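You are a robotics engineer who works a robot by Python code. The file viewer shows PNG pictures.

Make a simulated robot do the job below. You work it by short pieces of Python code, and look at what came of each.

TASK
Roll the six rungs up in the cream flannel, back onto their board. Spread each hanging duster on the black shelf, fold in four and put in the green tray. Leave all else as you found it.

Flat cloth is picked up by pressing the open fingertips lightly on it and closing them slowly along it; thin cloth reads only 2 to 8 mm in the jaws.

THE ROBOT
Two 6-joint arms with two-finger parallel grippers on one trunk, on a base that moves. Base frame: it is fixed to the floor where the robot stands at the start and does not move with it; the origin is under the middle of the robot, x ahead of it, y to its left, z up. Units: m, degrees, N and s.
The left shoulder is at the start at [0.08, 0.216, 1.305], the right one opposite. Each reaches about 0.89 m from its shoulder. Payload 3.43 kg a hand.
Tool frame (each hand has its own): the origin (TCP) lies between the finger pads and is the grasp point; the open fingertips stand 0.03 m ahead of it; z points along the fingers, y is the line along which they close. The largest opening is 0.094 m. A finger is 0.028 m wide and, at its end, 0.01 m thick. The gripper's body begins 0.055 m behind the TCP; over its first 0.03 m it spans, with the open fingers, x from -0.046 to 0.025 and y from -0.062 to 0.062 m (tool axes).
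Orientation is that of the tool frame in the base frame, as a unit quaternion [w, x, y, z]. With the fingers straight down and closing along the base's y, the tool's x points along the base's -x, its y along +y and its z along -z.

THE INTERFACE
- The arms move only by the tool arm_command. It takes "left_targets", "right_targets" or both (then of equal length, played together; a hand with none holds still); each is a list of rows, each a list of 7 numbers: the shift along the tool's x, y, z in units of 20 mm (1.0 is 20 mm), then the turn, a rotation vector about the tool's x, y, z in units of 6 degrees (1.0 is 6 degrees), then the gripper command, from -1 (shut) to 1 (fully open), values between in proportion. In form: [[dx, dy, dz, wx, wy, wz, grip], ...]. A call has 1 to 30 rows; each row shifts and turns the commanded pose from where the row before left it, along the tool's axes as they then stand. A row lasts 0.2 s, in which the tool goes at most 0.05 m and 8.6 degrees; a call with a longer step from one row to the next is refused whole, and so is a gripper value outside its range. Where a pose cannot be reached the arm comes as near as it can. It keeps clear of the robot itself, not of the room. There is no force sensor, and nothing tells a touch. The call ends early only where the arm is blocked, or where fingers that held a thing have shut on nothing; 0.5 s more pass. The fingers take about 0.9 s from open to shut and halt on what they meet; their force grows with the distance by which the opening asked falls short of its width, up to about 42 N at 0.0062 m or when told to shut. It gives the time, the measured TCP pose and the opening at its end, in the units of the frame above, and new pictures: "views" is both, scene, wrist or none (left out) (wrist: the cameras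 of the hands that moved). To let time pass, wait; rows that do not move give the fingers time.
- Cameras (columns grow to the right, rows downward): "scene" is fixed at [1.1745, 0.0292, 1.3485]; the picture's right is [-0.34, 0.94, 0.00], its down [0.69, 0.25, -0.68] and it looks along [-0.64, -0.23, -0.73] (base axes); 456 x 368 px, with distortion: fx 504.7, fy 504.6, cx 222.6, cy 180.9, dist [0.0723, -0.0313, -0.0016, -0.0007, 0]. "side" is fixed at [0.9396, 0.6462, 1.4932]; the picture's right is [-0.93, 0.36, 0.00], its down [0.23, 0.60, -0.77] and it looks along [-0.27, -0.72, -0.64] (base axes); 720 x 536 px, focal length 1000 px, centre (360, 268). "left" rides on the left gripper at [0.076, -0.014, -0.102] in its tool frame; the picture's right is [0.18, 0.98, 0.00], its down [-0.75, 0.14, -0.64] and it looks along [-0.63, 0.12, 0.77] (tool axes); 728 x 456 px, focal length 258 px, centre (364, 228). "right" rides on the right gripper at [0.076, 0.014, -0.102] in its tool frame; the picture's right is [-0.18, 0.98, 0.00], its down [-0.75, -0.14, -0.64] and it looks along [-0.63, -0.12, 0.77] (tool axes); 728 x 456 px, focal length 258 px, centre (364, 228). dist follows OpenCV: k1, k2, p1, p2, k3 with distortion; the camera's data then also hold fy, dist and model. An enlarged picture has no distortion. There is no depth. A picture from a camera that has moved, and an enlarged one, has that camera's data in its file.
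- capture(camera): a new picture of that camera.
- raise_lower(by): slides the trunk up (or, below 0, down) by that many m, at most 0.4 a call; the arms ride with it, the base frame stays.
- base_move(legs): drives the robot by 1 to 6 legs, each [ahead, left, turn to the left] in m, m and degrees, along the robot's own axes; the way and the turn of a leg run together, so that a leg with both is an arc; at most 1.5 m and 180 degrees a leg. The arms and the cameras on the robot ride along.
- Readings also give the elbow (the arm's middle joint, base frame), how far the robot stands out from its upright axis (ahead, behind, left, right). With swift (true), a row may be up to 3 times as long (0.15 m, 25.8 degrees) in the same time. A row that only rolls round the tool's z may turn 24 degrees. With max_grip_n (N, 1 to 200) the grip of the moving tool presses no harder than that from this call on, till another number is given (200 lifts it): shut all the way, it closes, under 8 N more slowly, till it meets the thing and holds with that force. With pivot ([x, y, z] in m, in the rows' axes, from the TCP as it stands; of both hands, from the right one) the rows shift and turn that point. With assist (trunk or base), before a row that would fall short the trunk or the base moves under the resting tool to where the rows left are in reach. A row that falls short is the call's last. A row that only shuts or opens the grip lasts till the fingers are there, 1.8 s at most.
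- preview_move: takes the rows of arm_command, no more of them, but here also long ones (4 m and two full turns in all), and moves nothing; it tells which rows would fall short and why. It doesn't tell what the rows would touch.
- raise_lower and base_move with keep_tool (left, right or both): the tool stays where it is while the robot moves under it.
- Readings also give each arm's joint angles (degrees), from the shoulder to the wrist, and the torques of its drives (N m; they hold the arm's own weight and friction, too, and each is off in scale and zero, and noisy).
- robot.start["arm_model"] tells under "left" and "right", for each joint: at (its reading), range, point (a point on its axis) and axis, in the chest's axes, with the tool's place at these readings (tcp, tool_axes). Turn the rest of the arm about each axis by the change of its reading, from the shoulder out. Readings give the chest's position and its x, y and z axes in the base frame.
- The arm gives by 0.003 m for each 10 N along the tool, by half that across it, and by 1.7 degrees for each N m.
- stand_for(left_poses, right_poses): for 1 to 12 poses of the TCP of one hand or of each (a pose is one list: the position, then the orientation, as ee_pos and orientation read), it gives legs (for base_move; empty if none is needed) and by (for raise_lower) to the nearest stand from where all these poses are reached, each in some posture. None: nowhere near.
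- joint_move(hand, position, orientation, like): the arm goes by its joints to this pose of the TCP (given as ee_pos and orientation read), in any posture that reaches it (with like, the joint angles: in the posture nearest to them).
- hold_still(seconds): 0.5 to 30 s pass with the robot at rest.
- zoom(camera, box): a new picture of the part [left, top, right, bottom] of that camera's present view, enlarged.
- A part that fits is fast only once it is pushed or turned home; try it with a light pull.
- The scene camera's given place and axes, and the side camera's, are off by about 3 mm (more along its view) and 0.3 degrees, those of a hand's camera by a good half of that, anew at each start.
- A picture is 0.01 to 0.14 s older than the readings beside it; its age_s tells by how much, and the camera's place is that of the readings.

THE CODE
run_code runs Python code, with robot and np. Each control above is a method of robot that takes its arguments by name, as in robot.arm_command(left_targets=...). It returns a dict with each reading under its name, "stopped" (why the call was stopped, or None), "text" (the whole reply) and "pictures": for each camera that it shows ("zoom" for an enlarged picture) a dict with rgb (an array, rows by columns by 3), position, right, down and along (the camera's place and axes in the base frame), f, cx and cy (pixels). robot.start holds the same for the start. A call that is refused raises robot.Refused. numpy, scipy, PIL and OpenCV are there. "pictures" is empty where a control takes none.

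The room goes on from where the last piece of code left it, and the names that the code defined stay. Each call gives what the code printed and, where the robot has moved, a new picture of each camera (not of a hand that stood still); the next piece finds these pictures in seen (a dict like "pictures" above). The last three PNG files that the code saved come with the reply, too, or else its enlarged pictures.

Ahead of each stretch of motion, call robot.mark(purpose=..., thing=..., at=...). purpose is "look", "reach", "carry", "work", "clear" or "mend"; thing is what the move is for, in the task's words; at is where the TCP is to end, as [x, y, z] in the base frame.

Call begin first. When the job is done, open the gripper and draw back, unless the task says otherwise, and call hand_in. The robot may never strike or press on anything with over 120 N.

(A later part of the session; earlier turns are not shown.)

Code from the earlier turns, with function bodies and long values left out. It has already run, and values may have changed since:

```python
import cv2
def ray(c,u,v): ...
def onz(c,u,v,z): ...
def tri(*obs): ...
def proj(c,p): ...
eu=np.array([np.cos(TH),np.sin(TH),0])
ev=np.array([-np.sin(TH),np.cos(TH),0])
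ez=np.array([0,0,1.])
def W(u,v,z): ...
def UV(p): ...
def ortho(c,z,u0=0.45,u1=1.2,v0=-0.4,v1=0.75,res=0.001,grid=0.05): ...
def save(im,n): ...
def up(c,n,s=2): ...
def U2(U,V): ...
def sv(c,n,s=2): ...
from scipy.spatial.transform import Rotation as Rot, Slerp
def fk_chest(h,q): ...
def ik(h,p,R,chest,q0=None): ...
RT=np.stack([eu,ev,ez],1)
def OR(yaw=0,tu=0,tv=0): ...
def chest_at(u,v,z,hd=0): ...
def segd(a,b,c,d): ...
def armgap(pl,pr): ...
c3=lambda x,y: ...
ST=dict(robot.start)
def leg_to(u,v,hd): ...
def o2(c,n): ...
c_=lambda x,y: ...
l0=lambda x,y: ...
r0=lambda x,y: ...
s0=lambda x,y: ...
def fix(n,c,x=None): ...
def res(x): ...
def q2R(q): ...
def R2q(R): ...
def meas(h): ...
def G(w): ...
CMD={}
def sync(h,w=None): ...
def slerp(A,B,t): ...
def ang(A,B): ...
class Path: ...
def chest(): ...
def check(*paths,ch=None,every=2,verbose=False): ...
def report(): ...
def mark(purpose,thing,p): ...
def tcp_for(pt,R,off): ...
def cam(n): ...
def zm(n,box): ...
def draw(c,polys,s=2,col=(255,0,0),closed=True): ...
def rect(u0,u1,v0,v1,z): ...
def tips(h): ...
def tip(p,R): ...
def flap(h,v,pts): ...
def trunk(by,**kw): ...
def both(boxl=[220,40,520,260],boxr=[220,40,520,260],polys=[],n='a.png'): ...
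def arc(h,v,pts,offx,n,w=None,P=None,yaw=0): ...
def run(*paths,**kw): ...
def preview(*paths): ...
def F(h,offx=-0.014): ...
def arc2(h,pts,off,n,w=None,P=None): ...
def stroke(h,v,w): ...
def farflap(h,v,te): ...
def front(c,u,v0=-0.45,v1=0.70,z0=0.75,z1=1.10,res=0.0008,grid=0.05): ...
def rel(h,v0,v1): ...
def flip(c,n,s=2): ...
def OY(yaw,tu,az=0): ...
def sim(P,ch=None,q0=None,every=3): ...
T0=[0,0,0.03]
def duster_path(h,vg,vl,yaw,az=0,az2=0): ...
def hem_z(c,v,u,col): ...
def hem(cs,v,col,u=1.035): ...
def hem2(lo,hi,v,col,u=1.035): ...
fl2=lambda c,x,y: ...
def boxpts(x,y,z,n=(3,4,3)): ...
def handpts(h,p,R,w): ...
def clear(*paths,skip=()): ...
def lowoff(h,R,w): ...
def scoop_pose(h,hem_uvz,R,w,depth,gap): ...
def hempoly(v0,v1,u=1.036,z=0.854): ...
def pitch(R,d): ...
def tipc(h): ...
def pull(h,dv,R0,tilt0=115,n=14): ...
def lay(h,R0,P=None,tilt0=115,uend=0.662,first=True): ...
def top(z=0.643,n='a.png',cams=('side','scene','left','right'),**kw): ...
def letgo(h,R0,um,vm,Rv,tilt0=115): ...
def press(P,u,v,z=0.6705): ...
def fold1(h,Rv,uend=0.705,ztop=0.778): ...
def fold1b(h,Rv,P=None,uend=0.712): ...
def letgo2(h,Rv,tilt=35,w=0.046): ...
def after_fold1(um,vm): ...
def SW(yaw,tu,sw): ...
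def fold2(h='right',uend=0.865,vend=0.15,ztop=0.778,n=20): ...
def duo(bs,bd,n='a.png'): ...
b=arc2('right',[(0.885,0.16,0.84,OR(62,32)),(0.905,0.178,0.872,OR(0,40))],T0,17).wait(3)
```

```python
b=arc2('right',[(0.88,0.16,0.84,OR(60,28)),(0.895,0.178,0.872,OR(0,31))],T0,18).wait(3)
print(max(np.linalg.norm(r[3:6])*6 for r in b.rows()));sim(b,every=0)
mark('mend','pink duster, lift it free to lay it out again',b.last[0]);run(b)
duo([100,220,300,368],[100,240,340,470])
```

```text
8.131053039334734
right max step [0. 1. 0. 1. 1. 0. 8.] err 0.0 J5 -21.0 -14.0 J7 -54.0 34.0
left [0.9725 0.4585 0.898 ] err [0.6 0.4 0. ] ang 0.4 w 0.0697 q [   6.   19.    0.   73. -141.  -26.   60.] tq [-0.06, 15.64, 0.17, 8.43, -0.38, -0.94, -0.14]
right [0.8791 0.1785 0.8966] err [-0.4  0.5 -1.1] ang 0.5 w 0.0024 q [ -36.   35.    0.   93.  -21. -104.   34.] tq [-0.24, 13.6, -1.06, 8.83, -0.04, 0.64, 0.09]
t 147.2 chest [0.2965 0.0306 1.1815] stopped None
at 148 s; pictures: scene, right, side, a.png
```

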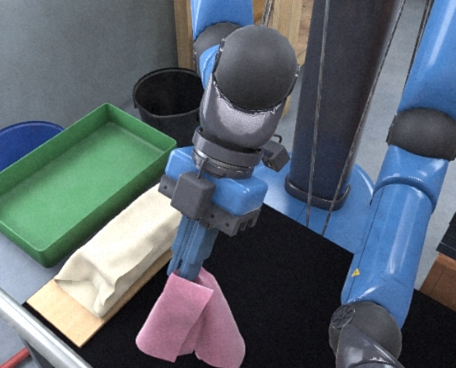

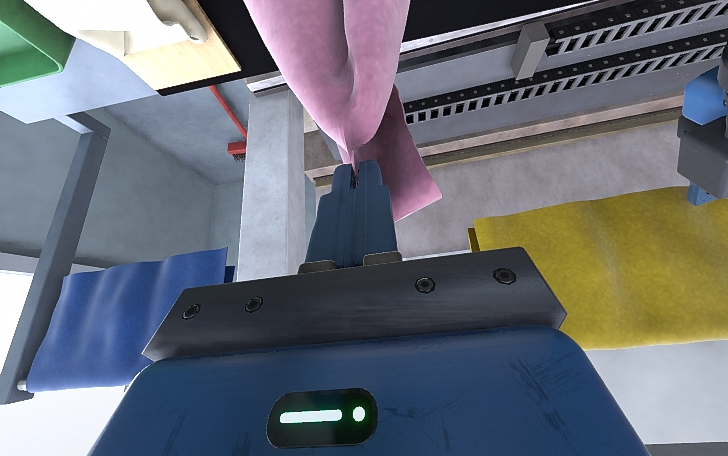

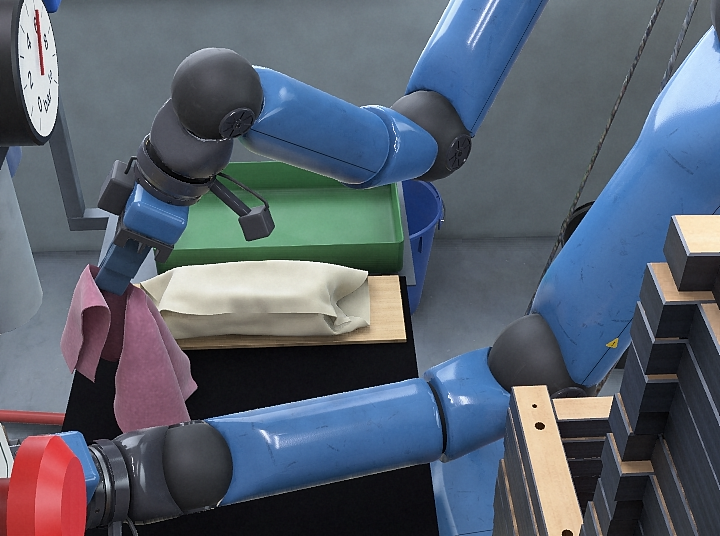

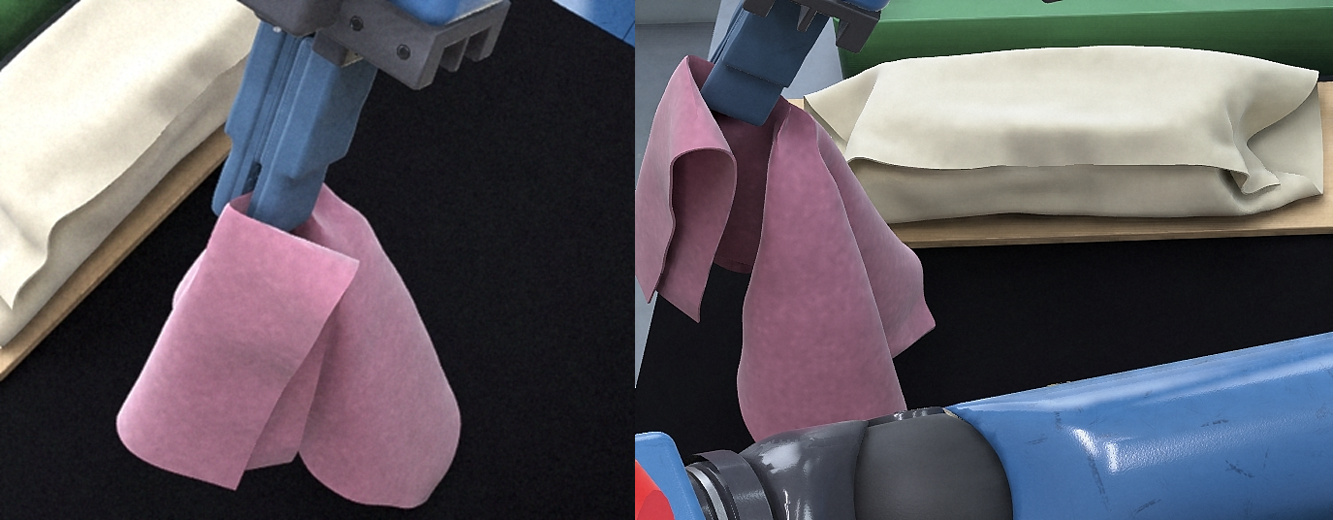

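```python
z1=zm('scene',[125,255,255,368]);z2=zm('side',[50,255,210,440]);z3=zm('right',[230,0,470,240]);z4=cam('left')
print(z1['rgb'].shape,z2['rgb'].shape,z3['rgb'].shape)
sv(z1,'a.png',2);sv(z2,'b.png',1.6);sv(z4,'c.png',1.3)
```

```text
(373, 456, 3) (536, 720, 3) (456, 728, 3)
at 149 s; pictures: a.png, b.png, c.png
```

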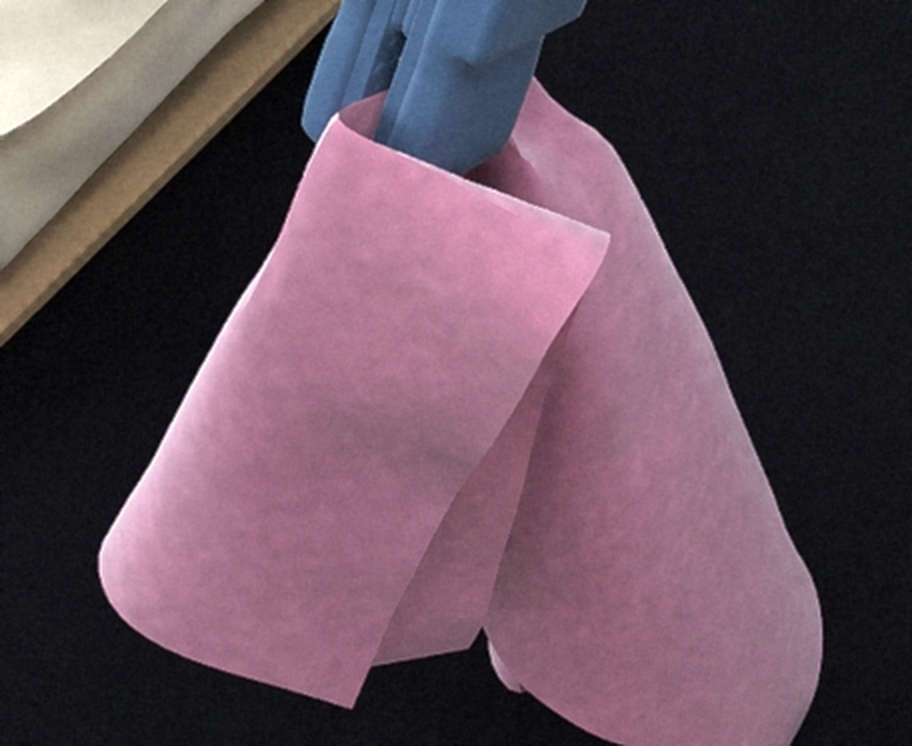

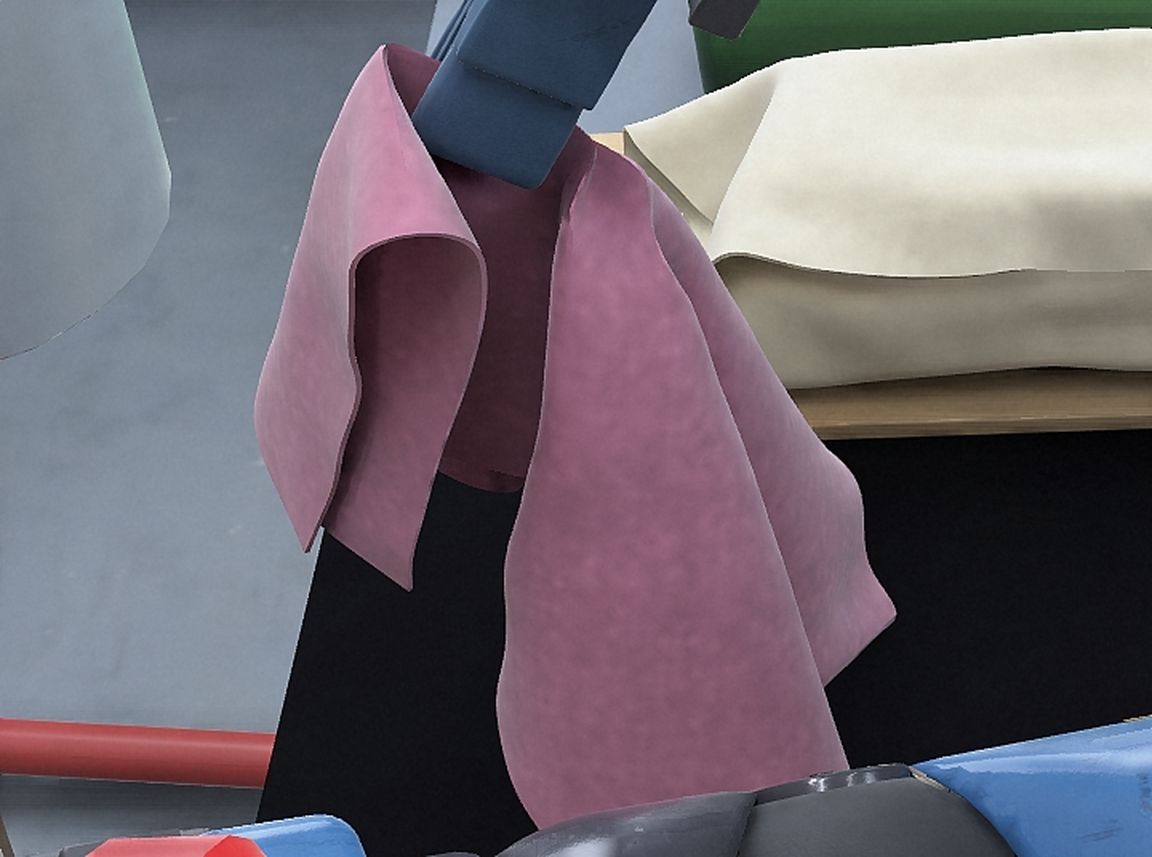

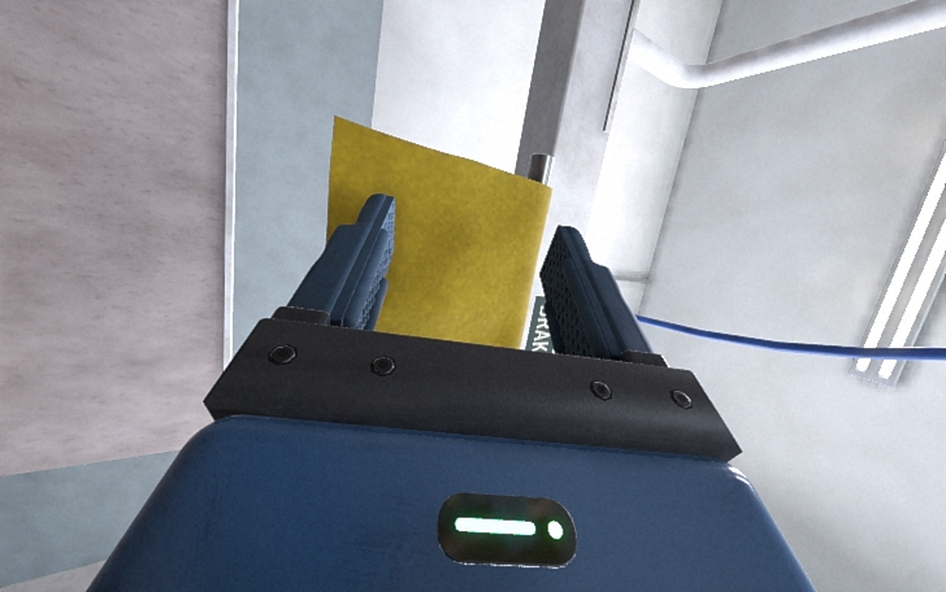

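```python
def T2(a,b,s1=2,s2=1.6):
    p,e=tri((z1,(a[0]+.5)/s1-.5,(a[1]+.5)/s1-.5),(z2,(b[0]+.5)/s2-.5,(b[1]+.5)/s2-.5));return UV(p).round(4),e
print('C1',T2((353,708),(307,551)));print('C2',T2((472,647),(411,590)));print('M',T2((608,236),(400,237)));print('top',T2((338,115),(384,45)))
def edge3(A,B,s1=2,s2=1.6):
    """points of polyline B (side) matched on polyline A (scene)"""
    A=np.array(A,float);D=np.vstack([np.linspace(a,b,30) for a,b in zip(A,A[1:])])
    for b in B:
        r=[T2(a,b,s1,s2) for a in D];i=int(np.argmin([x[1][0] for x in r]));print(b,D[i].round(),r[i])
print('C2 bottom');edge3([(472,647),(372,665),(250,686)],[(370,562),(325,527)])
print('C2 hem');edge3([(472,647),(484,625),(520,490),(547,385),(600,270)],[(417,540),(438,470),(470,390),(487,290)])
print('C1 bottom');edge3([(353,708),(200,660),(130,625),(100,570)],[(280,495),(256,425)])
print('C1 hem');edge3([(353,708),(385,630),(450,505),(545,360),(608,260)],[(325,505),(357,390),(352,280)])
```

```text
C1 (array([0.9435, 0.202 , 0.7761]), [0.0001, 0.0001])
C2 (array([0.921 , 0.2096, 0.7711]), [0.0002, 0.0002])
M (array([0.8986, 0.2248, 0.8894]), [0.0037, 0.0037])
top (array([0.9092, 0.1795, 0.8978]), [0.0009, 0.0009])
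C2 bottom
(370, 562) [364. 666.] (array([0.9334, 0.1945, 0.7645]), [0.0, 0.0])
(325, 527) [322. 674.] (array([0.9417, 0.1928, 0.7739]), [0.0, 0.0])
C2 hem
(417, 540) [493. 592.] (array([0.9166, 0.2115, 0.7881]), [0.0001, 0.0001])
(438, 470) [515. 509.] (array([0.9092, 0.2112, 0.8078]), [0.0002, 0.0002])
(470, 390) [543. 399.] (array([0.8992, 0.2099, 0.8294]), [0.0, 0.0])
(487, 290) [596. 278.] (array([0.89  , 0.2145, 0.8612]), [0.0001, 0.0001])
C1 bottom
(280, 495) [279. 685.] (array([0.95  , 0.1914, 0.7826]), [0.0001, 0.0001])
(256, 425) [173. 647.] (array([0.9573, 0.1741, 0.787 ]), [0.0001, 0.0001])
C1 hem
(325, 505) [378. 646.] (array([0.9368, 0.2032, 0.7909]), [0.0, 0.0])
(357, 390) [457. 495.] (array([0.9218, 0.2102, 0.8309]), [0.0001, 0.0001])
(352, 280) [532. 380.] (array([0.914 , 0.2212, 0.871 ]), [0.0001, 0.0001])
at 149 s; pictures: none, as the robot has not moved
```

```python
def pinkmask(c):
    x=c['rgb'].astype(int);return (x[...,0]>x[...,1]+25)&(x[...,2]>x[...,1]+6)
def hull(cams,z,mask,u0=0.80,u1=1.0,v0=0.10,v1=0.30,res=0.0005):
    us=np.arange(u1,u0,-res);vs=np.arange(v1,v0,-res);U,V=np.meshgrid(us,vs,indexing='ij');pts=(U[...,None]*eu+V[...,None]*ev+z*ez).reshape(-1,3);out=[]
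    for c in cams:
        q=np.round(proj(c,pts)).astype(int);H,Wd=c['rgb'].shape[:2];ins=(q[:,0]>=0)&(q[:,0]<Wd)&(q[:,1]>=0)&(q[:,1]<H)
        m=np.ones(len(q),bool);m[ins]=mask(c)[q[ins,1],q[ins,0]];out.append(m.reshape(U.shape))
    im=(np.stack(out,-1)*90).astype(np.uint8);im[np.all(out,0)]=255
    for u in np.arange(u0,u1,0.02): r=int(round((u1-u)/res))-1;im[r,::4]=(255,0,0);cv2.putText(im,f'{u:.2f}',(2,r-2),0,0.4,(255,255,0),1)
    for v in np.arange(v0,v1,0.02): r=int(round((v1-v)/res))-1;im[::4,r]=(255,0,0);cv2.putText(im,f'{v:.2f}',(r-28,12),0,0.35,(255,255,0),1)
    return im
cr=cam('right');save(np.hstack([hull([z1,z2,cr],z,pinkmask) for z in (0.775,0.79,0.805)]),'a.png')
def frame(a,mx):
    """tool z along a, tool -x nearest mx (shelf axes)"""
    a=np.array(a,float);a/=np.linalg.norm(a);x=-np.array(mx,float);x-=a*(x@a);x/=np.linalg.norm(x);return RT@np.stack([x,np.cross(a,x),a],1)
az=np.radians(-64);RG=frame((np.cos(az),np.sin(az),-0.10),(-0.25,0,1));print((RT.T@RG).round(2))
aG=RT.T@RG[:,2];yG=RT.T@RG[:,1]
tipG=np.array([0.9255,0.199,0.786])
a=arc2('left',[(0.965,0.42,0.80,OY(-70,65,10)),(0.935,0.34,0.755,OY(-30,58,-30)),(*(tipG-0.05*aG),RG)],T0,24,w=0.024)
print(max(np.linalg.norm(r[3:6])*6 for r in a.rows()));sim(a);check(a);clear(a)
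```

```text
[[ 0.16  0.89  0.44]
 [ 0.18  0.41 -0.89]
 [-0.97  0.22 -0.1 ]]
7.150623853680738
   0 [0.972 0.458 0.898] [   6.   19.    0.   72. -142.  -27.   61.] 0.0 elbow [0.5  0.29 0.85]
   3 [0.963 0.451 0.877] [   7.   15.    0.   81. -115.  -13.   35.] 0.0 elbow [0.47 0.29 0.84]
   6 [0.952 0.439 0.85 ] [  8.  12.   0.  90. -19. -16. -58.] 0.0 elbow [0.45 0.28 0.83]
   9 [0.941 0.421 0.819] [ 10.  12.   0.  95.   7. -38. -79.] 0.0 elbow [0.45 0.29 0.83]
   12 [0.928 0.393 0.789] [ 14.  13.   0.  94.  28. -54. -86.] 0.0 elbow [0.46 0.3  0.84]
   15 [0.915 0.358 0.772] [ 17.  15.   0.  88.  45. -67. -88.] 0.0 elbow [0.47 0.31 0.84]
   18 [0.903 0.324 0.772] [ 18.  18.   0.  80.  63. -75. -96.] 0.0 elbow [0.48 0.32 0.85]
   21 [0.896 0.293 0.784] [  18.   21.    0.   71.   76.  -82. -101.] 0.0 elbow [0.5  0.32 0.86]
   24 [0.891 0.271 0.794] [  17.   24.    0.   64.   84.  -88. -105.] 0.0 elbow [0.51 0.33 0.86]
left max step [ 2.  1.  0.  3. 40.  8. 39.] err 0.0 J5 -142.0 84.0 J7 -105.0 61.0
rows 24 ik err {'left': np.float64(0.0), 'right': np.float64(0.0)} arm gap 0.139 stack 0.029 end q {'left': [17.0, 24.0, 0.0, 64.0, 84.0, -88.0, -105.0]}
near: {'left finger dusters': (0.004, 0)}
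at 149 s; pictures: a.png
```

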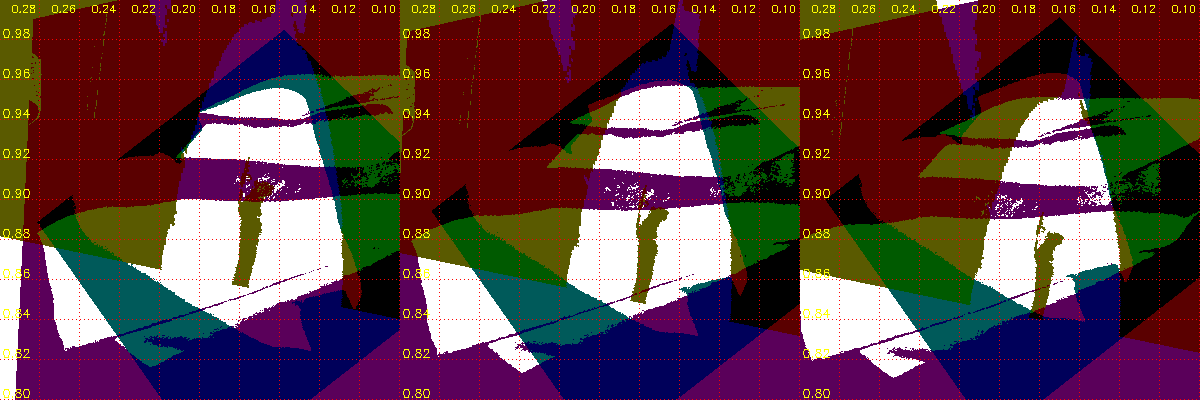

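```python
def Rz(d): return Rot.from_euler('z',d,degrees=True).as_matrix()
def fkp(h,q,ch=None):
    cp,cR=ch or chest();a,b,_=fk_chest(h,q);return UV(cR@a+cp),cR@b
def jpath(h,goal,R,n,w=None,bulge=None,qg=None,P=None,q0=None,ch=None,wspan=(0,1)):
    """rows along a joint-space line (with a mid bulge) to TCP pose goal,R"""
    ch=ch or chest();P=P if P is not None else Path(h);p0,R0,w0=P.last;w=w0 if w is None else w
    qa,e0,_=ik(h,RT@p0,R0,ch,ST[h+'_joint angles'] if q0 is None else q0);qb,e1,_=ik(h,RT@np.array(goal),R,ch,qg if qg is not None else qa)
    if max(e0,e1)>1: print('ik err',e0,e1)
    for i in range(1,n+1):
        t=i/n;t=0.55*t+0.45*(3*t*t-2*t**3);q=qa+(qb-qa)*t+(0 if bulge is None else np.array(bulge)*4*t*(1-t))
        p,Rr=fkp(h,q,ch) if i<n else (np.array(goal,float),R)
        P.add(p,Rr,w0+(w-w0)*np.clip((i/n-wspan[0])/(wspan[1]-wspan[0]),0,1))
    return P
def mx(P): r=np.array(P.rows());return round(np.linalg.norm(r[:,:3],axis=1).max()*0.02,3),round(np.linalg.norm(r[:,3:6],axis=1).max()*6,1)
tr=tipc('right');RG2=Rz(35)@RG;tipG2=tr+Rz(35)@(tipG-tr)+[0,0,0.015];aG=RT.T@RG2[:,2];print(tipG2,aG)
a=jpath('left',tcp_for(tipG2-0.055*aG,RG2,T0),RG2,20,w=0.024,qg=[12,5,0,100,85,-45,-100],bulge=[0,4,0,3,0,4,0])
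b=arc2('right',[(tr[0],tr[1],tr[2]+0.015,Rz(35)@CMD['right'][1])],T0,12)
print(mx(a),mx(b));sim(a,every=2);sim(b,every=0);check(a,b);clear(a,b);preview(a,b)
```

```text
[0.9079 0.2127 0.801 ] [ 0.8703 -0.4824 -0.0995]
(np.float64(0.03), np.float64(7.9)) (np.float64(0.002), np.float64(3.6))
   0 [0.972 0.458 0.898] [   6.   19.    0.   72. -142.  -27.   61.] 0.0 elbow [0.5  0.29 0.85]
   2 [0.961 0.477 0.9  ] [   6.   18.    0.   75. -127.  -27.   51.] 0.0 elbow [0.49 0.29 0.85]
   4 [0.948 0.497 0.893] [   7.   17.    0.   79. -108.  -28.   38.] 0.0 elbow [0.49 0.29 0.85]
   6 [0.935 0.508 0.873] [  7.  16.   0.  83. -85. -29.  22.] 0.0 elbow [0.48 0.29 0.84]
   8 [0.926 0.503 0.842] [  8.  14.   0.  87. -60. -31.   5.] 0.0 elbow [0.47 0.29 0.84]
   10 [0.919 0.478 0.806] [  8.  11.   0.  91. -34. -34. -12.] 0.0 elbow [0.45 0.28 0.83]
   12 [0.911 0.432 0.778] [  9.   8.   0.  95.  -8. -37. -30.] 0.0 elbow [0.43 0.28 0.83]
   14 [0.898 0.376 0.765] [  9.   4.   0.  98.  18. -40. -47.] 0.0 elbow [0.41 0.27 0.82]
   16 [0.879 0.322 0.771] [ 10.   1.   0. 101.  40. -43. -63.] 0.0 elbow [0.39 0.27 0.82]
   18 [0.856 0.28  0.789] [ 10.  -3.   0. 103.  60. -46. -76.] 0.0 elbow [0.37 0.26 0.82]
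   20 [0.834 0.254 0.809] [ 11.  -5.   0. 104.  74. -49. -86.] 0.0 elbow [0.35 0.26 0.82]
left max step [ 0.  2.  0.  2. 13.  2.  9.] err 0.0 J5 -142.0 74.0 J7 -86.0 61.0
right max step [1. 0. 0. 1. 2. 0. 3.] err 0.0 J5 -21.0 -0.0 J7 0.0 34.0
rows 20 ik err {'left': np.float64(0.0), 'right': np.float64(0.0)} arm gap 0.142 stack 0.062 end q {'left': [11.0, -5.0, 0.0, 104.0, 74.0, -49.0, -86.0], 'right': [-28.0, 33.0, 0.0, 101.0, -0.0, -102.0, 0.0]}
near: {'left finger dusters': (0.004, 0)}
every row is in reach
at 149 s; pictures: scene, side
```

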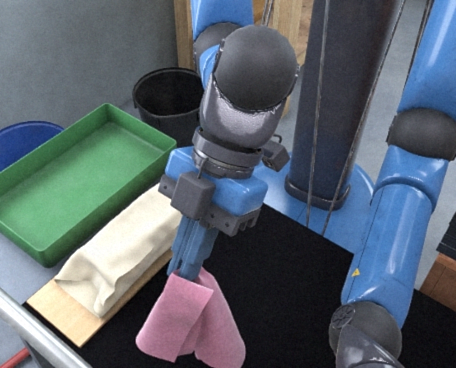

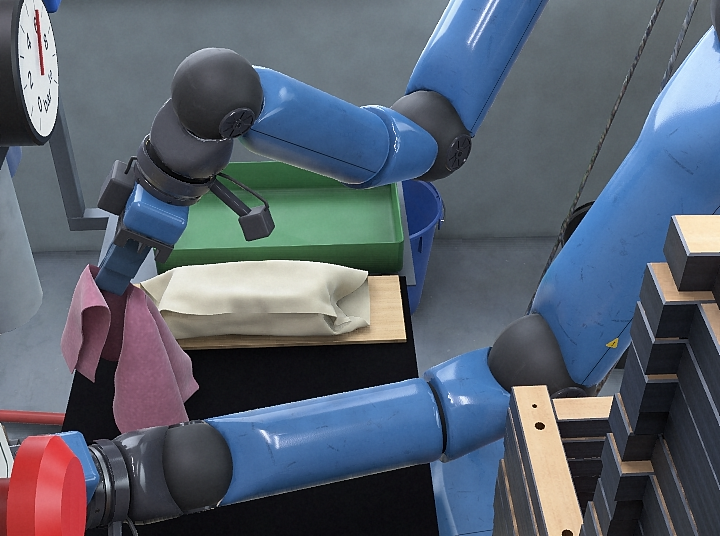

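```python
a=jpath('left',tcp_for(tipG2-0.055*aG,RG2,T0),RG2,18,w=0.024,qg=[12,5,0,100,85,-45,-100],bulge=[0,2,0,3,0,14,0])
b=arc2('right',[(tr[0],tr[1],tr[2]+0.015,Rz(35)@CMD['right'][1])],T0,12)
X=np.vstack([np.vstack(list(handpts('left',*p).values())) for p in a.P]);print(mx(a),'max z at v>0.48',X[X[:,1]>0.48][:,2].max(),'max v',X[:,1].max());check(a,b)
if max(mx(a)[1],mx(b)[1])<8.6:
    mark('mend','pink duster, reach for its hem corner',a.last[0]);run(a,b)
    z1=zm('scene',[125,255,275,368]);z2=zm('side',[50,255,250,440]);z3=zm('left',[250,60,490,260])
    sv(z1,'a.png',2);sv(z2,'b.png',1.6);sv(z3,'c.png',1.3)
```

```text
(np.float64(0.031), np.float64(7.9)) max z at v>0.48 0.947171536414992 max v 0.5259917034716375
rows 18 ik err {'left': np.float64(0.0), 'right': np.float64(0.0)} arm gap 0.142 stack 0.062 end q {'left': [11.0, -5.0, 0.0, 104.0, 74.0, -49.0, -86.0], 'right': [-28.0, 33.0, 0.0, 101.0, -0.0, -102.0, 0.0]}
left [0.8341 0.254  0.8087] err [ 0.1  0.3 -0.8] ang 0.3 w 0.0236 q [ 11.  -5.   0. 104.  75. -49. -86.] tq [-0.27, 8.35, -0.03, 7.82, 0.93, 0.28, -0.13]
right [0.882  0.1702 0.912 ] err [-0.4  1.  -0.7] ang 0.3 w 0.0024 q [ -28.   33.    0.  100.   -0. -102.    1.] tq [-0.86, 13.24, -1.51, 8.72, 0.3, 0.7, 0.09]
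t 153.5 chest [0.2964 0.0306 1.1815] stopped None
at 154 s; pictures: scene, right, left, side, a.png, b.png, c.png
```

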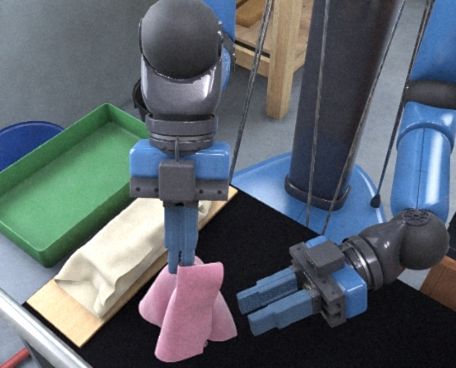

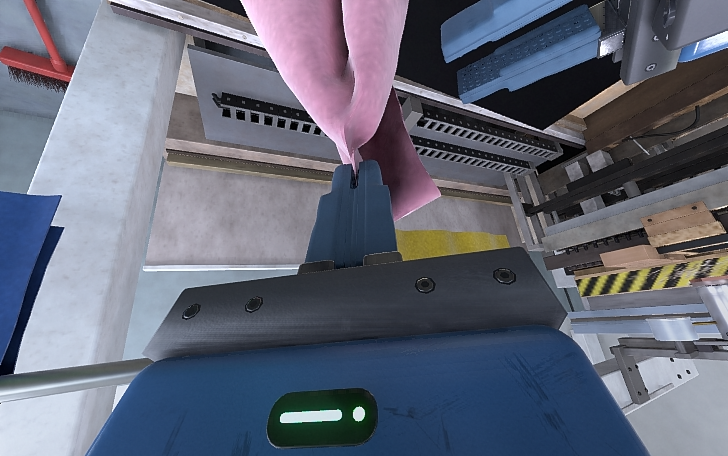

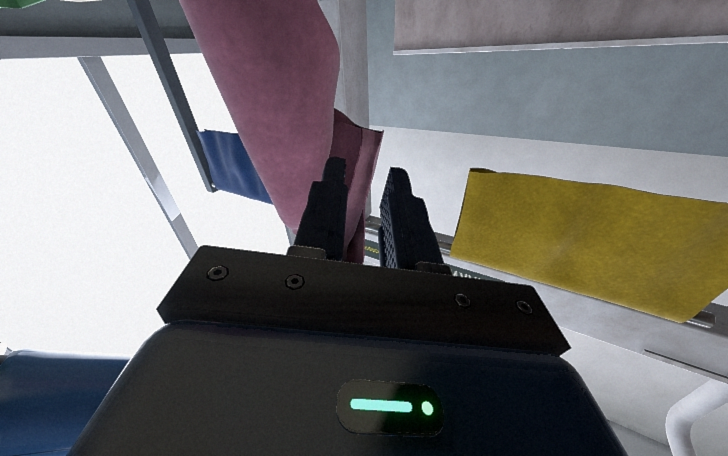

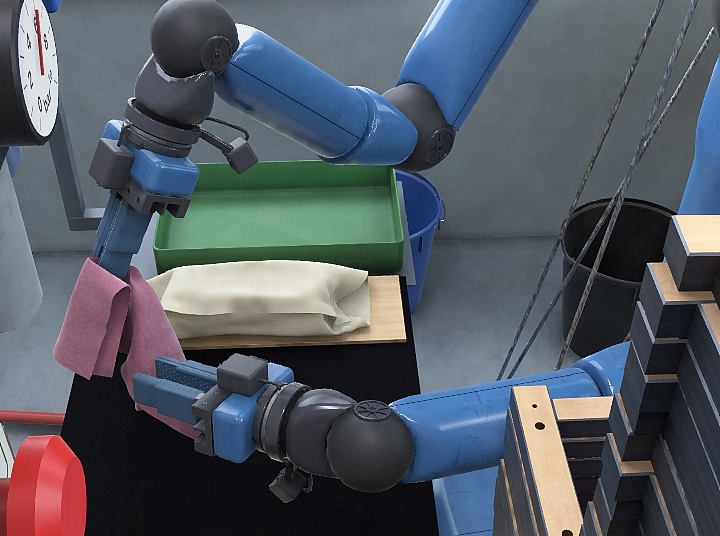

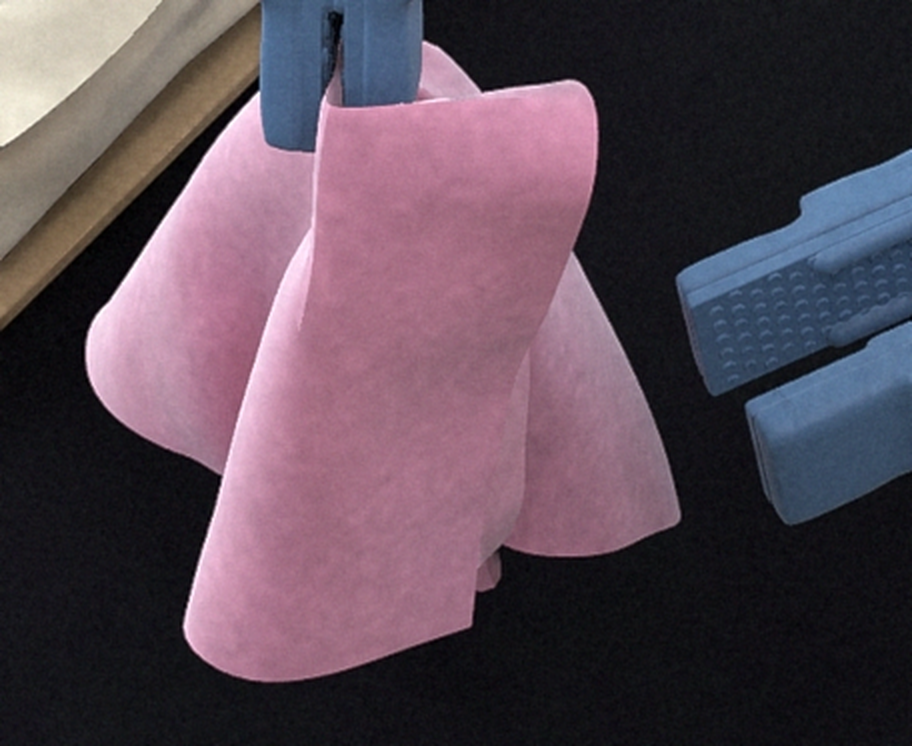

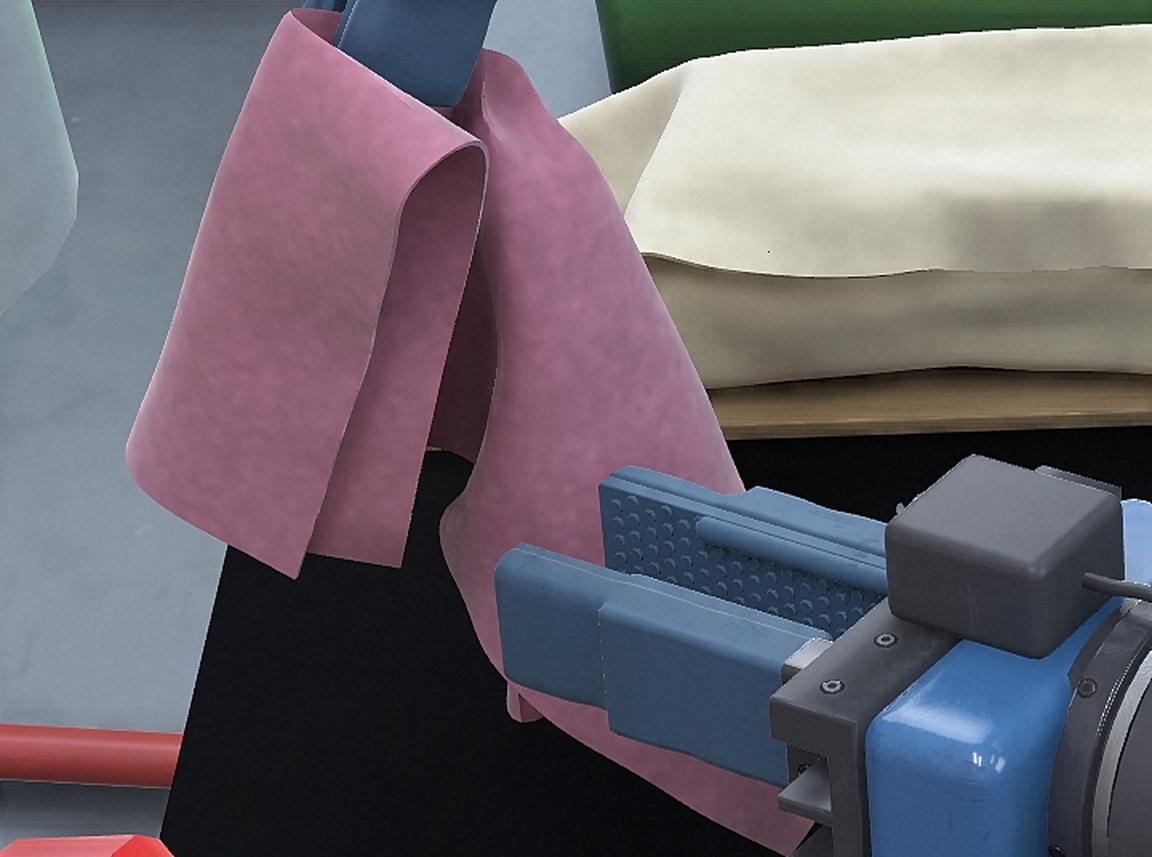

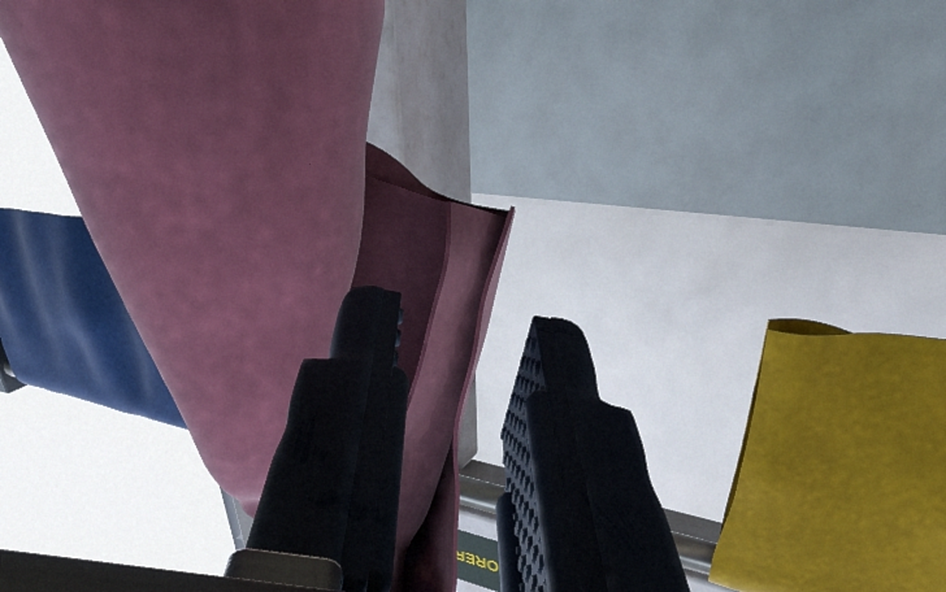

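```python
def px(a,s): return (a[0]+.5)/s-.5,(a[1]+.5)/s-.5
def T3(*o):
    p,e=tri(*[(c,*px(a,s)) for c,a,s in o]);return UV(p).round(4),e
def intool(h,p):
    t,R=meas(h);return ((R.T@(RT@np.array(p)-t))*1000).round(1)
def match(cA,A,sA,cB,B,sB,h='left'):
    A=np.array(A,float);D=np.vstack([np.linspace(a,b,30) for a,b in zip(A,A[1:])])
    for b in B:
        r=[T3((cA,a,sA),(cB,b,sB)) for a in D];i=int(np.argmin([x[1][0] for x in r]));print('  ',b,D[i].round(),r[i],intool(h,r[i][0]))
c1=T3((z2,(297,579),1.6),(z3,(513,208),1.3),(z1,(472,627),2));c2=T3((z2,(402,567),1.6),(z3,(447,201),1.3))
print(c1,intool('left',c1[0]));print(c2,intool('left',c2[0]))
print('C2 hem');match(z3,[(447,201),(446,250),(436,315),(415,400),(400,470)],1.3,z2,[(410,520),(420,480),(432,425)],1.6)
print('C1 hem');match(z3,[(513,208),(500,262),(478,350),(460,420)],1.3,z2,[(313,535),(326,495),(340,450)],1.6)
print('C2 bottom');match(z3,[(447,201),(410,189),(368,173)],1.3,z2,[(355,560),(310,553)],1.6)
print('C1 bottom');match(z3,[(513,208),(447,200),(415,178),(368,143)],1.3,z2,[(250,555),(200,527),(150,495)],1.6)
```

```text
(array([0.9196, 0.2244, 0.7905]), [0.0006, 0.0011, 0.0004]) [12.7 13.  90.5]
(array([0.8998, 0.2165, 0.7851]), [0.0008, 0.0008]) [15.6 -4.6 77.6]
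C2 hem
   (410, 520) [445. 257.] (array([0.8966, 0.2163, 0.7977]), [0.0001, 0.0001]) [ 3.2 -3.6 73.7]
   (420, 480) [437. 306.] (array([0.8929, 0.2157, 0.8087]), [0.0001, 0.0001]) [-7.7 -3.5 69.7]
   (432, 425) [424. 362.] (array([0.8887, 0.2135, 0.8222]), [0.0001, 0.0001]) [-21.4  -4.5  65.8]
C1 hem
   (313, 535) [503. 251.] (array([0.9152, 0.2226, 0.8007]), [0.0, 0.0]) [ 2.2 11.5 86.6]
   (326, 495) [492. 295.] (array([0.9109, 0.2215, 0.8111]), [0.0, 0.0]) [-8.2 10.7 82.3]
   (340, 450) [480. 341.] (array([0.9065, 0.22  , 0.8223]), [0.0001, 0.0001]) [-19.6   9.8  78.2]
C2 bottom
   (355, 560) [447. 201.] (array([0.9089, 0.2131, 0.7863]), [0.0026, 0.0026]) [13.8 -2.7 87. ]
   (310, 553) [447. 201.] (array([0.9176, 0.2097, 0.7876]), [0.0044, 0.0044]) [11.9 -1.1 96.1]
C1 bottom
   (250, 555) [513. 208.] (array([0.9296, 0.2194, 0.7933]), [0.0009, 0.0009]) [  9.   14.2 101.4]
   (200, 527) [513. 208.] (array([0.9404, 0.214 , 0.7963]), [0.0006, 0.0006]) [  5.   15.6 113.1]
   (150, 495) [513. 208.] (array([0.9514, 0.2082, 0.7997]), [0.0001, 0.0001]) [  0.6  16.9 125.1]
at 154 s; pictures: none, as the robot has not moved
```

```python
def toolmove(h,d): p,R,_=CMD[h];return p+RT.T@R@(np.array(d)/1000)
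g=toolmove('left',(-2,-6.5,59));m=toolmove('left',(-2,-6.5,28))
a=Path('left').to(m,w=0.014,n=4,ease=False).to(g,n=5).to(w=0,n=2,ease=False).wait(3)
mark('mend','pink duster, grip its hem corner',g);run(a)
z2=zm('side',[50,255,250,440]);z3=zm('left',[250,60,490,260]);sv(z2,'b.png',1.3);sv(z3,'c.png',1.0)
```

```text
left [0.8832 0.2196 0.8032] err [ 1.1  0.4 -0.9] ang 0.3 w 0.0019 q [  3.   1.   0.  96.  73. -41. -85.] tq [-0.35, 9.83, -0.28, 8.28, 0.76, 0.3, -0.1]
right [0.8821 0.1702 0.912 ] err [-0.3  1.1 -0.7] ang 0.3 w 0.0024 q [ -28.   33.    0.  100.   -0. -102.    1.] tq [-0.88, 12.86, -1.49, 8.98, 0.25, 0.73, 0.08]
t 158.0 chest [0.2964 0.0306 1.1815] stopped None
at 158 s; pictures: scene, left, side, b.png, c.png
```

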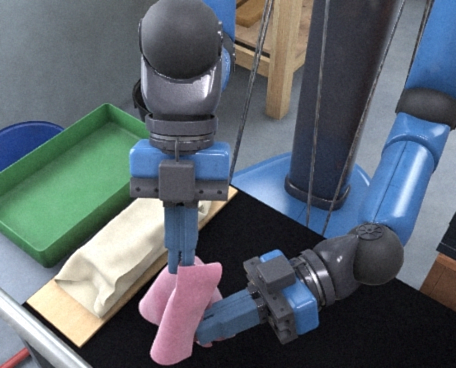

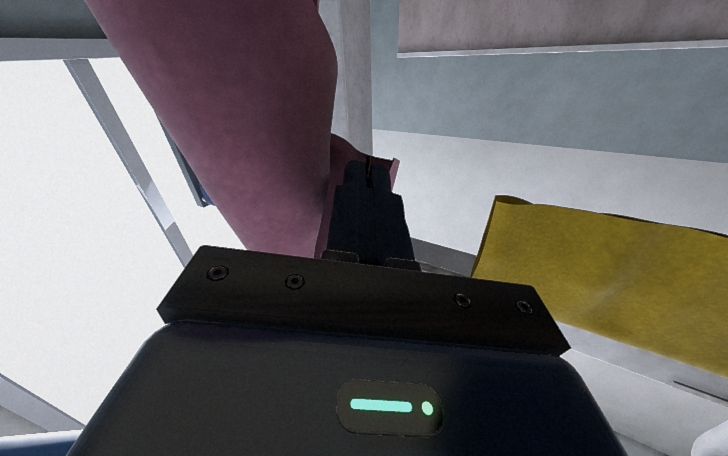

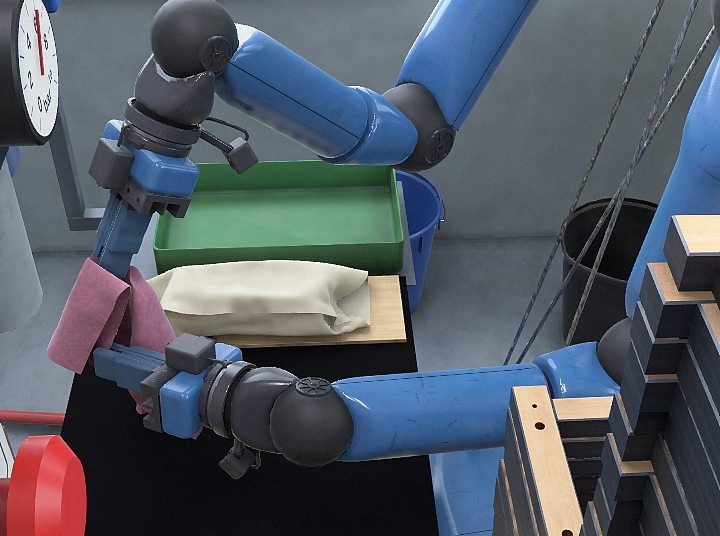

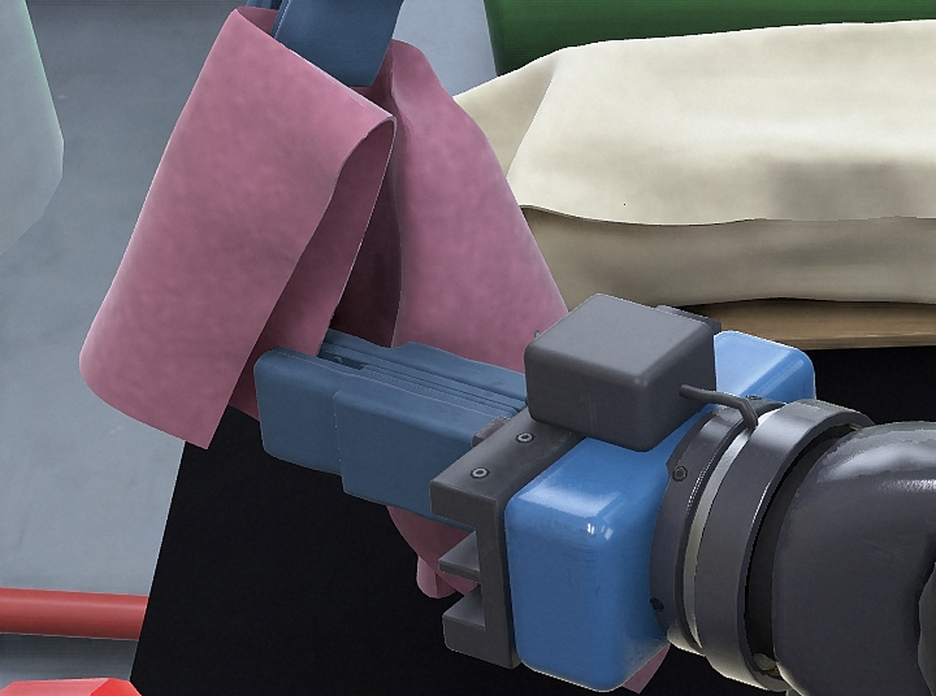

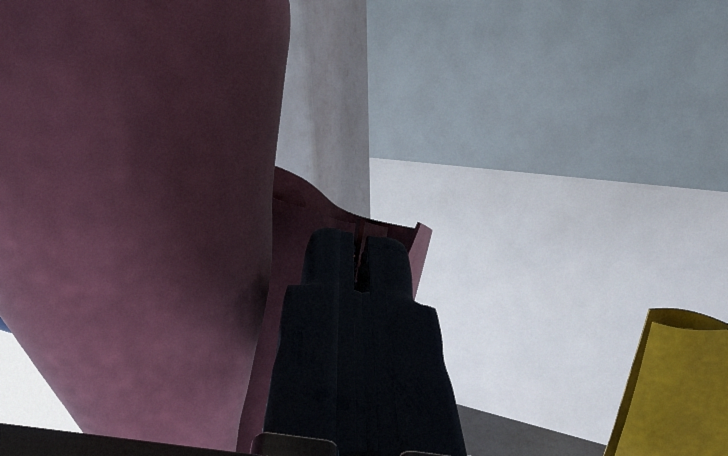

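```python
RLm=OY(-62,76,-24);RLh=OY(-90,72,0)
a=arc2('left',[(0.905,0.238,0.835,slerp(CMD['left'][1],RLm,0.5)),(0.90,0.252,0.885,RLm),(0.895,0.255,0.96,OY(-80,74,-10)),(0.89,0.245,1.03,RLh)],T0,24).wait(4)
tr=tipc('right');Rr=CMD['right'][1];zr=RT.T@Rr[:,2]
b=Path('right').wait(9).to(w=0.04,n=2,ease=False).wait(1)
arc2('right',[(*(tr-0.03*zr+[-0.008,-0.012,0]),Rr),(0.82,0.10,0.89,OY(0,42,30)),(0.775,0.10,0.83,OY(0,55,22))],T0,14,P=b)
for i in range(0,16): 
    pa=a.P[i][0]+RT.T@a.P[i][1]@np.array(T0);pb=b.P[i][0]+RT.T@b.P[i][1]@np.array(T0);print(i,pa.round(3),round(np.linalg.norm(pa-pb),3),round(b.P[i][2],3))
print(mx(a),mx(b));sim(a);sim(b);check(a,b);clear(a,b);preview(a,b)
```

```text
0 [0.908 0.205 0.801] 0.091 0.0
1 [0.908 0.209 0.804] 0.089 0.0
2 [0.908 0.214 0.808] 0.087 0.0
3 [0.907 0.219 0.813] 0.085 0.0
4 [0.907 0.225 0.819] 0.084 0.0
5 [0.906 0.231 0.825] 0.082 0.0
6 [0.905 0.236 0.832] 0.081 0.0
7 [0.904 0.241 0.84 ] 0.079 0.0
8 [0.903 0.245 0.849] 0.077 0.0
9 [0.902 0.248 0.86 ] 0.075 0.0
10 [0.901 0.25  0.871] 0.074 0.02
11 [0.9   0.252 0.883] 0.074 0.04
12 [0.899 0.253 0.896] 0.076 0.04
13 [0.898 0.254 0.909] 0.083 0.04
14 [0.897 0.255 0.922] 0.092 0.04
15 [0.897 0.256 0.935] 0.102 0.04
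(np.float64(0.014), np.float64(5.4)) (np.float64(0.02), np.float64(3.2))
   0 [0.882 0.219 0.804] [  3.   1.   0.  97.  72. -41. -85.] 0.0 elbow [0.39 0.26 0.82]
   3 [0.881 0.233 0.817] [  5.   1.   0. 100.  67. -45. -88.] 0.0 elbow [0.39 0.26 0.82]
   6 [0.879 0.25  0.837] [  7.   2.   0. 104.  61. -49. -93.] 0.0 elbow [0.39 0.27 0.82]
   9 [0.876 0.26  0.866] [  8.   2.   0. 110.  53. -53. -99.] 0.0 elbow [0.4  0.27 0.82]
   12 [0.872 0.264 0.903] [   7.    3.    0.  118.   42.  -57. -101.] 0.0 elbow [0.41 0.27 0.82]
   15 [0.869 0.263 0.944] [  3.   5.   0. 125.  27. -60. -96.] 0.0 elbow [0.41 0.27 0.82]
   18 [0.866 0.258 0.982] [ -2.   8.   0. 131.  14. -66. -92.] 0.0 elbow [0.43 0.26 0.83]
   21 [0.863 0.251 1.016] [ -6.  12.   0. 134.   5. -74. -89.] 0.0 elbow [0.46 0.26 0.83]
   24 [0.861 0.245 1.039] [ -9.  15.   0. 136.  -2. -79. -89.] 0.0 elbow [0.48 0.25 0.84]
   27 [0.861 0.245 1.039] [ -9.  15.   0. 136.  -2. -79. -89.] 0.0 elbow [0.48 0.25 0.84]
   28 [0.861 0.245 1.039] [ -9.  15.   0. 136.  -2. -79. -89.] 0.0 elbow [0.48 0.25 0.84]
left max step [2. 1. 0. 3. 5. 3. 2.] err 0.0 J5 -2.0 72.0 J7 -103.0 -85.0
   0 [0.882 0.169 0.913] [ -28.   33.    0.  100.   -0. -102.    0.] 0.0 elbow [ 0.59 -0.04  0.9 ]
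   3 [0.882 0.169 0.913] [ -28.   33.    0.  100.   -0. -102.    0.] 0.0 elbow [ 0.59 -0.04  0.9 ]
   6 [0.882 0.169 0.913] [ -28.   33.    0.  100.   -0. -102.    0.] 0.0 elbow [ 0.59 -0.04  0.9 ]
   9 [0.882 0.169 0.913] [ -28.   33.    0.  100.   -0. -102.    0.] 0.0 elbow [ 0.59 -0.04  0.9 ]
   12 [0.882 0.169 0.913] [ -28.   33.    0.  100.   -0. -102.    0.] 0.0 elbow [ 0.59 -0.04  0.9 ]
   15 [0.863 0.149 0.938] [ -28.   32.    0.  108.   -0. -109.    0.] 0.0 elbow [ 0.59 -0.04  0.89]
   18 [0.828 0.112 0.935] [ -27.   23.    0.  122.   -1. -107.    1.] 0.0 elbow [ 0.55 -0.08  0.86]
   21 [0.792 0.086 0.9  ] [-29.   9.   0. 131.  -5. -95.   5.] 0.0 elbow [ 0.48 -0.12  0.83]
   24 [0.764 0.087 0.864] [-35.  -3.   0. 132. -15. -79.  14.] 0.0 elbow [ 0.42 -0.16  0.82]
   26 [0.752 0.091 0.847] [-39.  -6.   0. 131. -20. -73.  21.] 0.0 elbow [ 0.4  -0.18  0.82]
right max step [2. 5. 0. 5. 3. 6. 4.] err 0.0 J5 -20.0 -0.0 J7 0.0 21.0
rows 28 ik err {'left': np.float64(0.0), 'right': np.float64(0.0)} arm gap 0.096 stack 0.073 end q {'left': [-9.0, 15.0, 0.0, 136.0, -2.0, -79.0, -89.0], 'right': [-39.0, -6.0, 0.0, 131.0, -20.0, -73.0, 21.0]}
near: {'hands': (0.029, 12)}
every row is in reach
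at 158 s; pictures: scene, side
```

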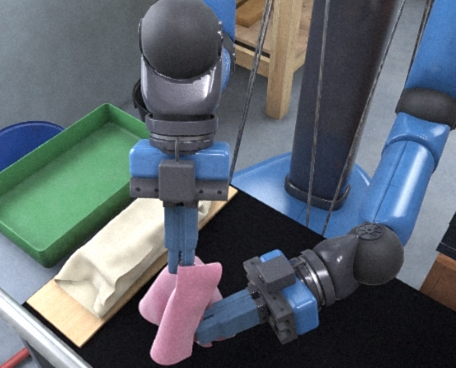

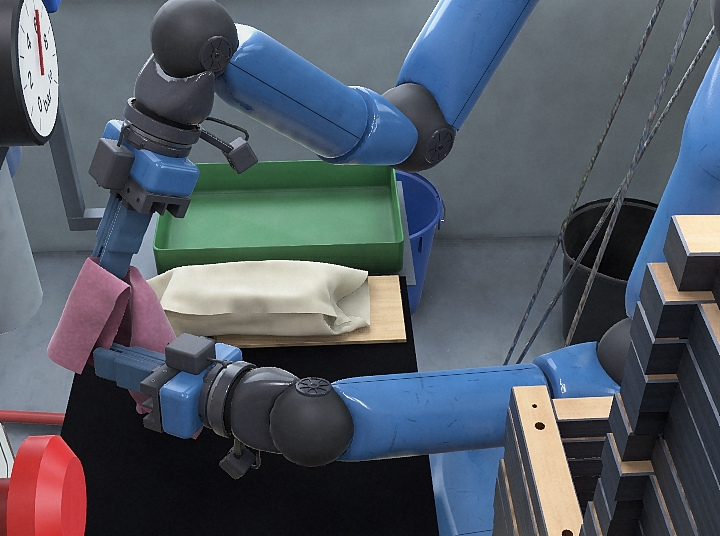

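```python
a=arc2('left',[(0.905,0.242,0.835,slerp(CMD['left'][1],RLm,0.5)),(0.90,0.26,0.885,RLm),(0.895,0.265,0.96,OY(-80,74,-10)),(0.89,0.26,1.03,RLh)],T0,23).wait(4)
b=Path('right').wait(7).to(w=0.04,n=2,ease=False).wait(1)
arc2('right',[(*(tr-0.03*zr+[-0.008,-0.012,0]),Rr),(0.825,0.10,0.885,OY(0,42,30)),(0.79,0.10,0.83,OY(0,55,22))],T0,13,P=b)
print(mx(a),mx(b));check(a,b);clear(a,b)
mark('mend','pink duster, hang it by one corner',a.last[0]);run(a,b)
z2=zm('side',[0,200,300,520]);sv(z2,'b.png',1.5);z1=zm('scene',[130,220,330,368]);sv(z1,'a.png',2)
```

```text
(np.float64(0.014), np.float64(5.6)) (np.float64(0.021), np.float64(3.6))
rows 27 ik err {'left': np.float64(0.0), 'right': np.float64(0.0)} arm gap 0.106 stack 0.069 end q {'left': [-6.0, 15.0, 0.0, 136.0, 1.0, -79.0, -90.0], 'right': [-37.0, -5.0, 0.0, 129.0, -19.0, -72.0, 19.0]}
near: {}
left [0.8624 0.2611 1.0382] err [ 0.9  1.1 -1.1] ang 0.3 w 0.0019 q [ -6.  15.   0. 136.   2. -79. -91.] tq [0.05, 11.6, -0.14, 5.47, -0.01, 1.07, -0.17]
right [0.766  0.0913 0.847 ] err [-1.2  0.5 -0.2] ang 0.3 w 0.0405 q [-37.  -5.   0. 129. -18. -72.  19.] tq [-0.57, 5.03, -1.34, 10.02, 0.04, 1.0, 0.08]
t 163.5 chest [0.2963 0.0305 1.1815] stopped None
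at 165 s; pictures: scene, right, left, side, b.png, a.png
```

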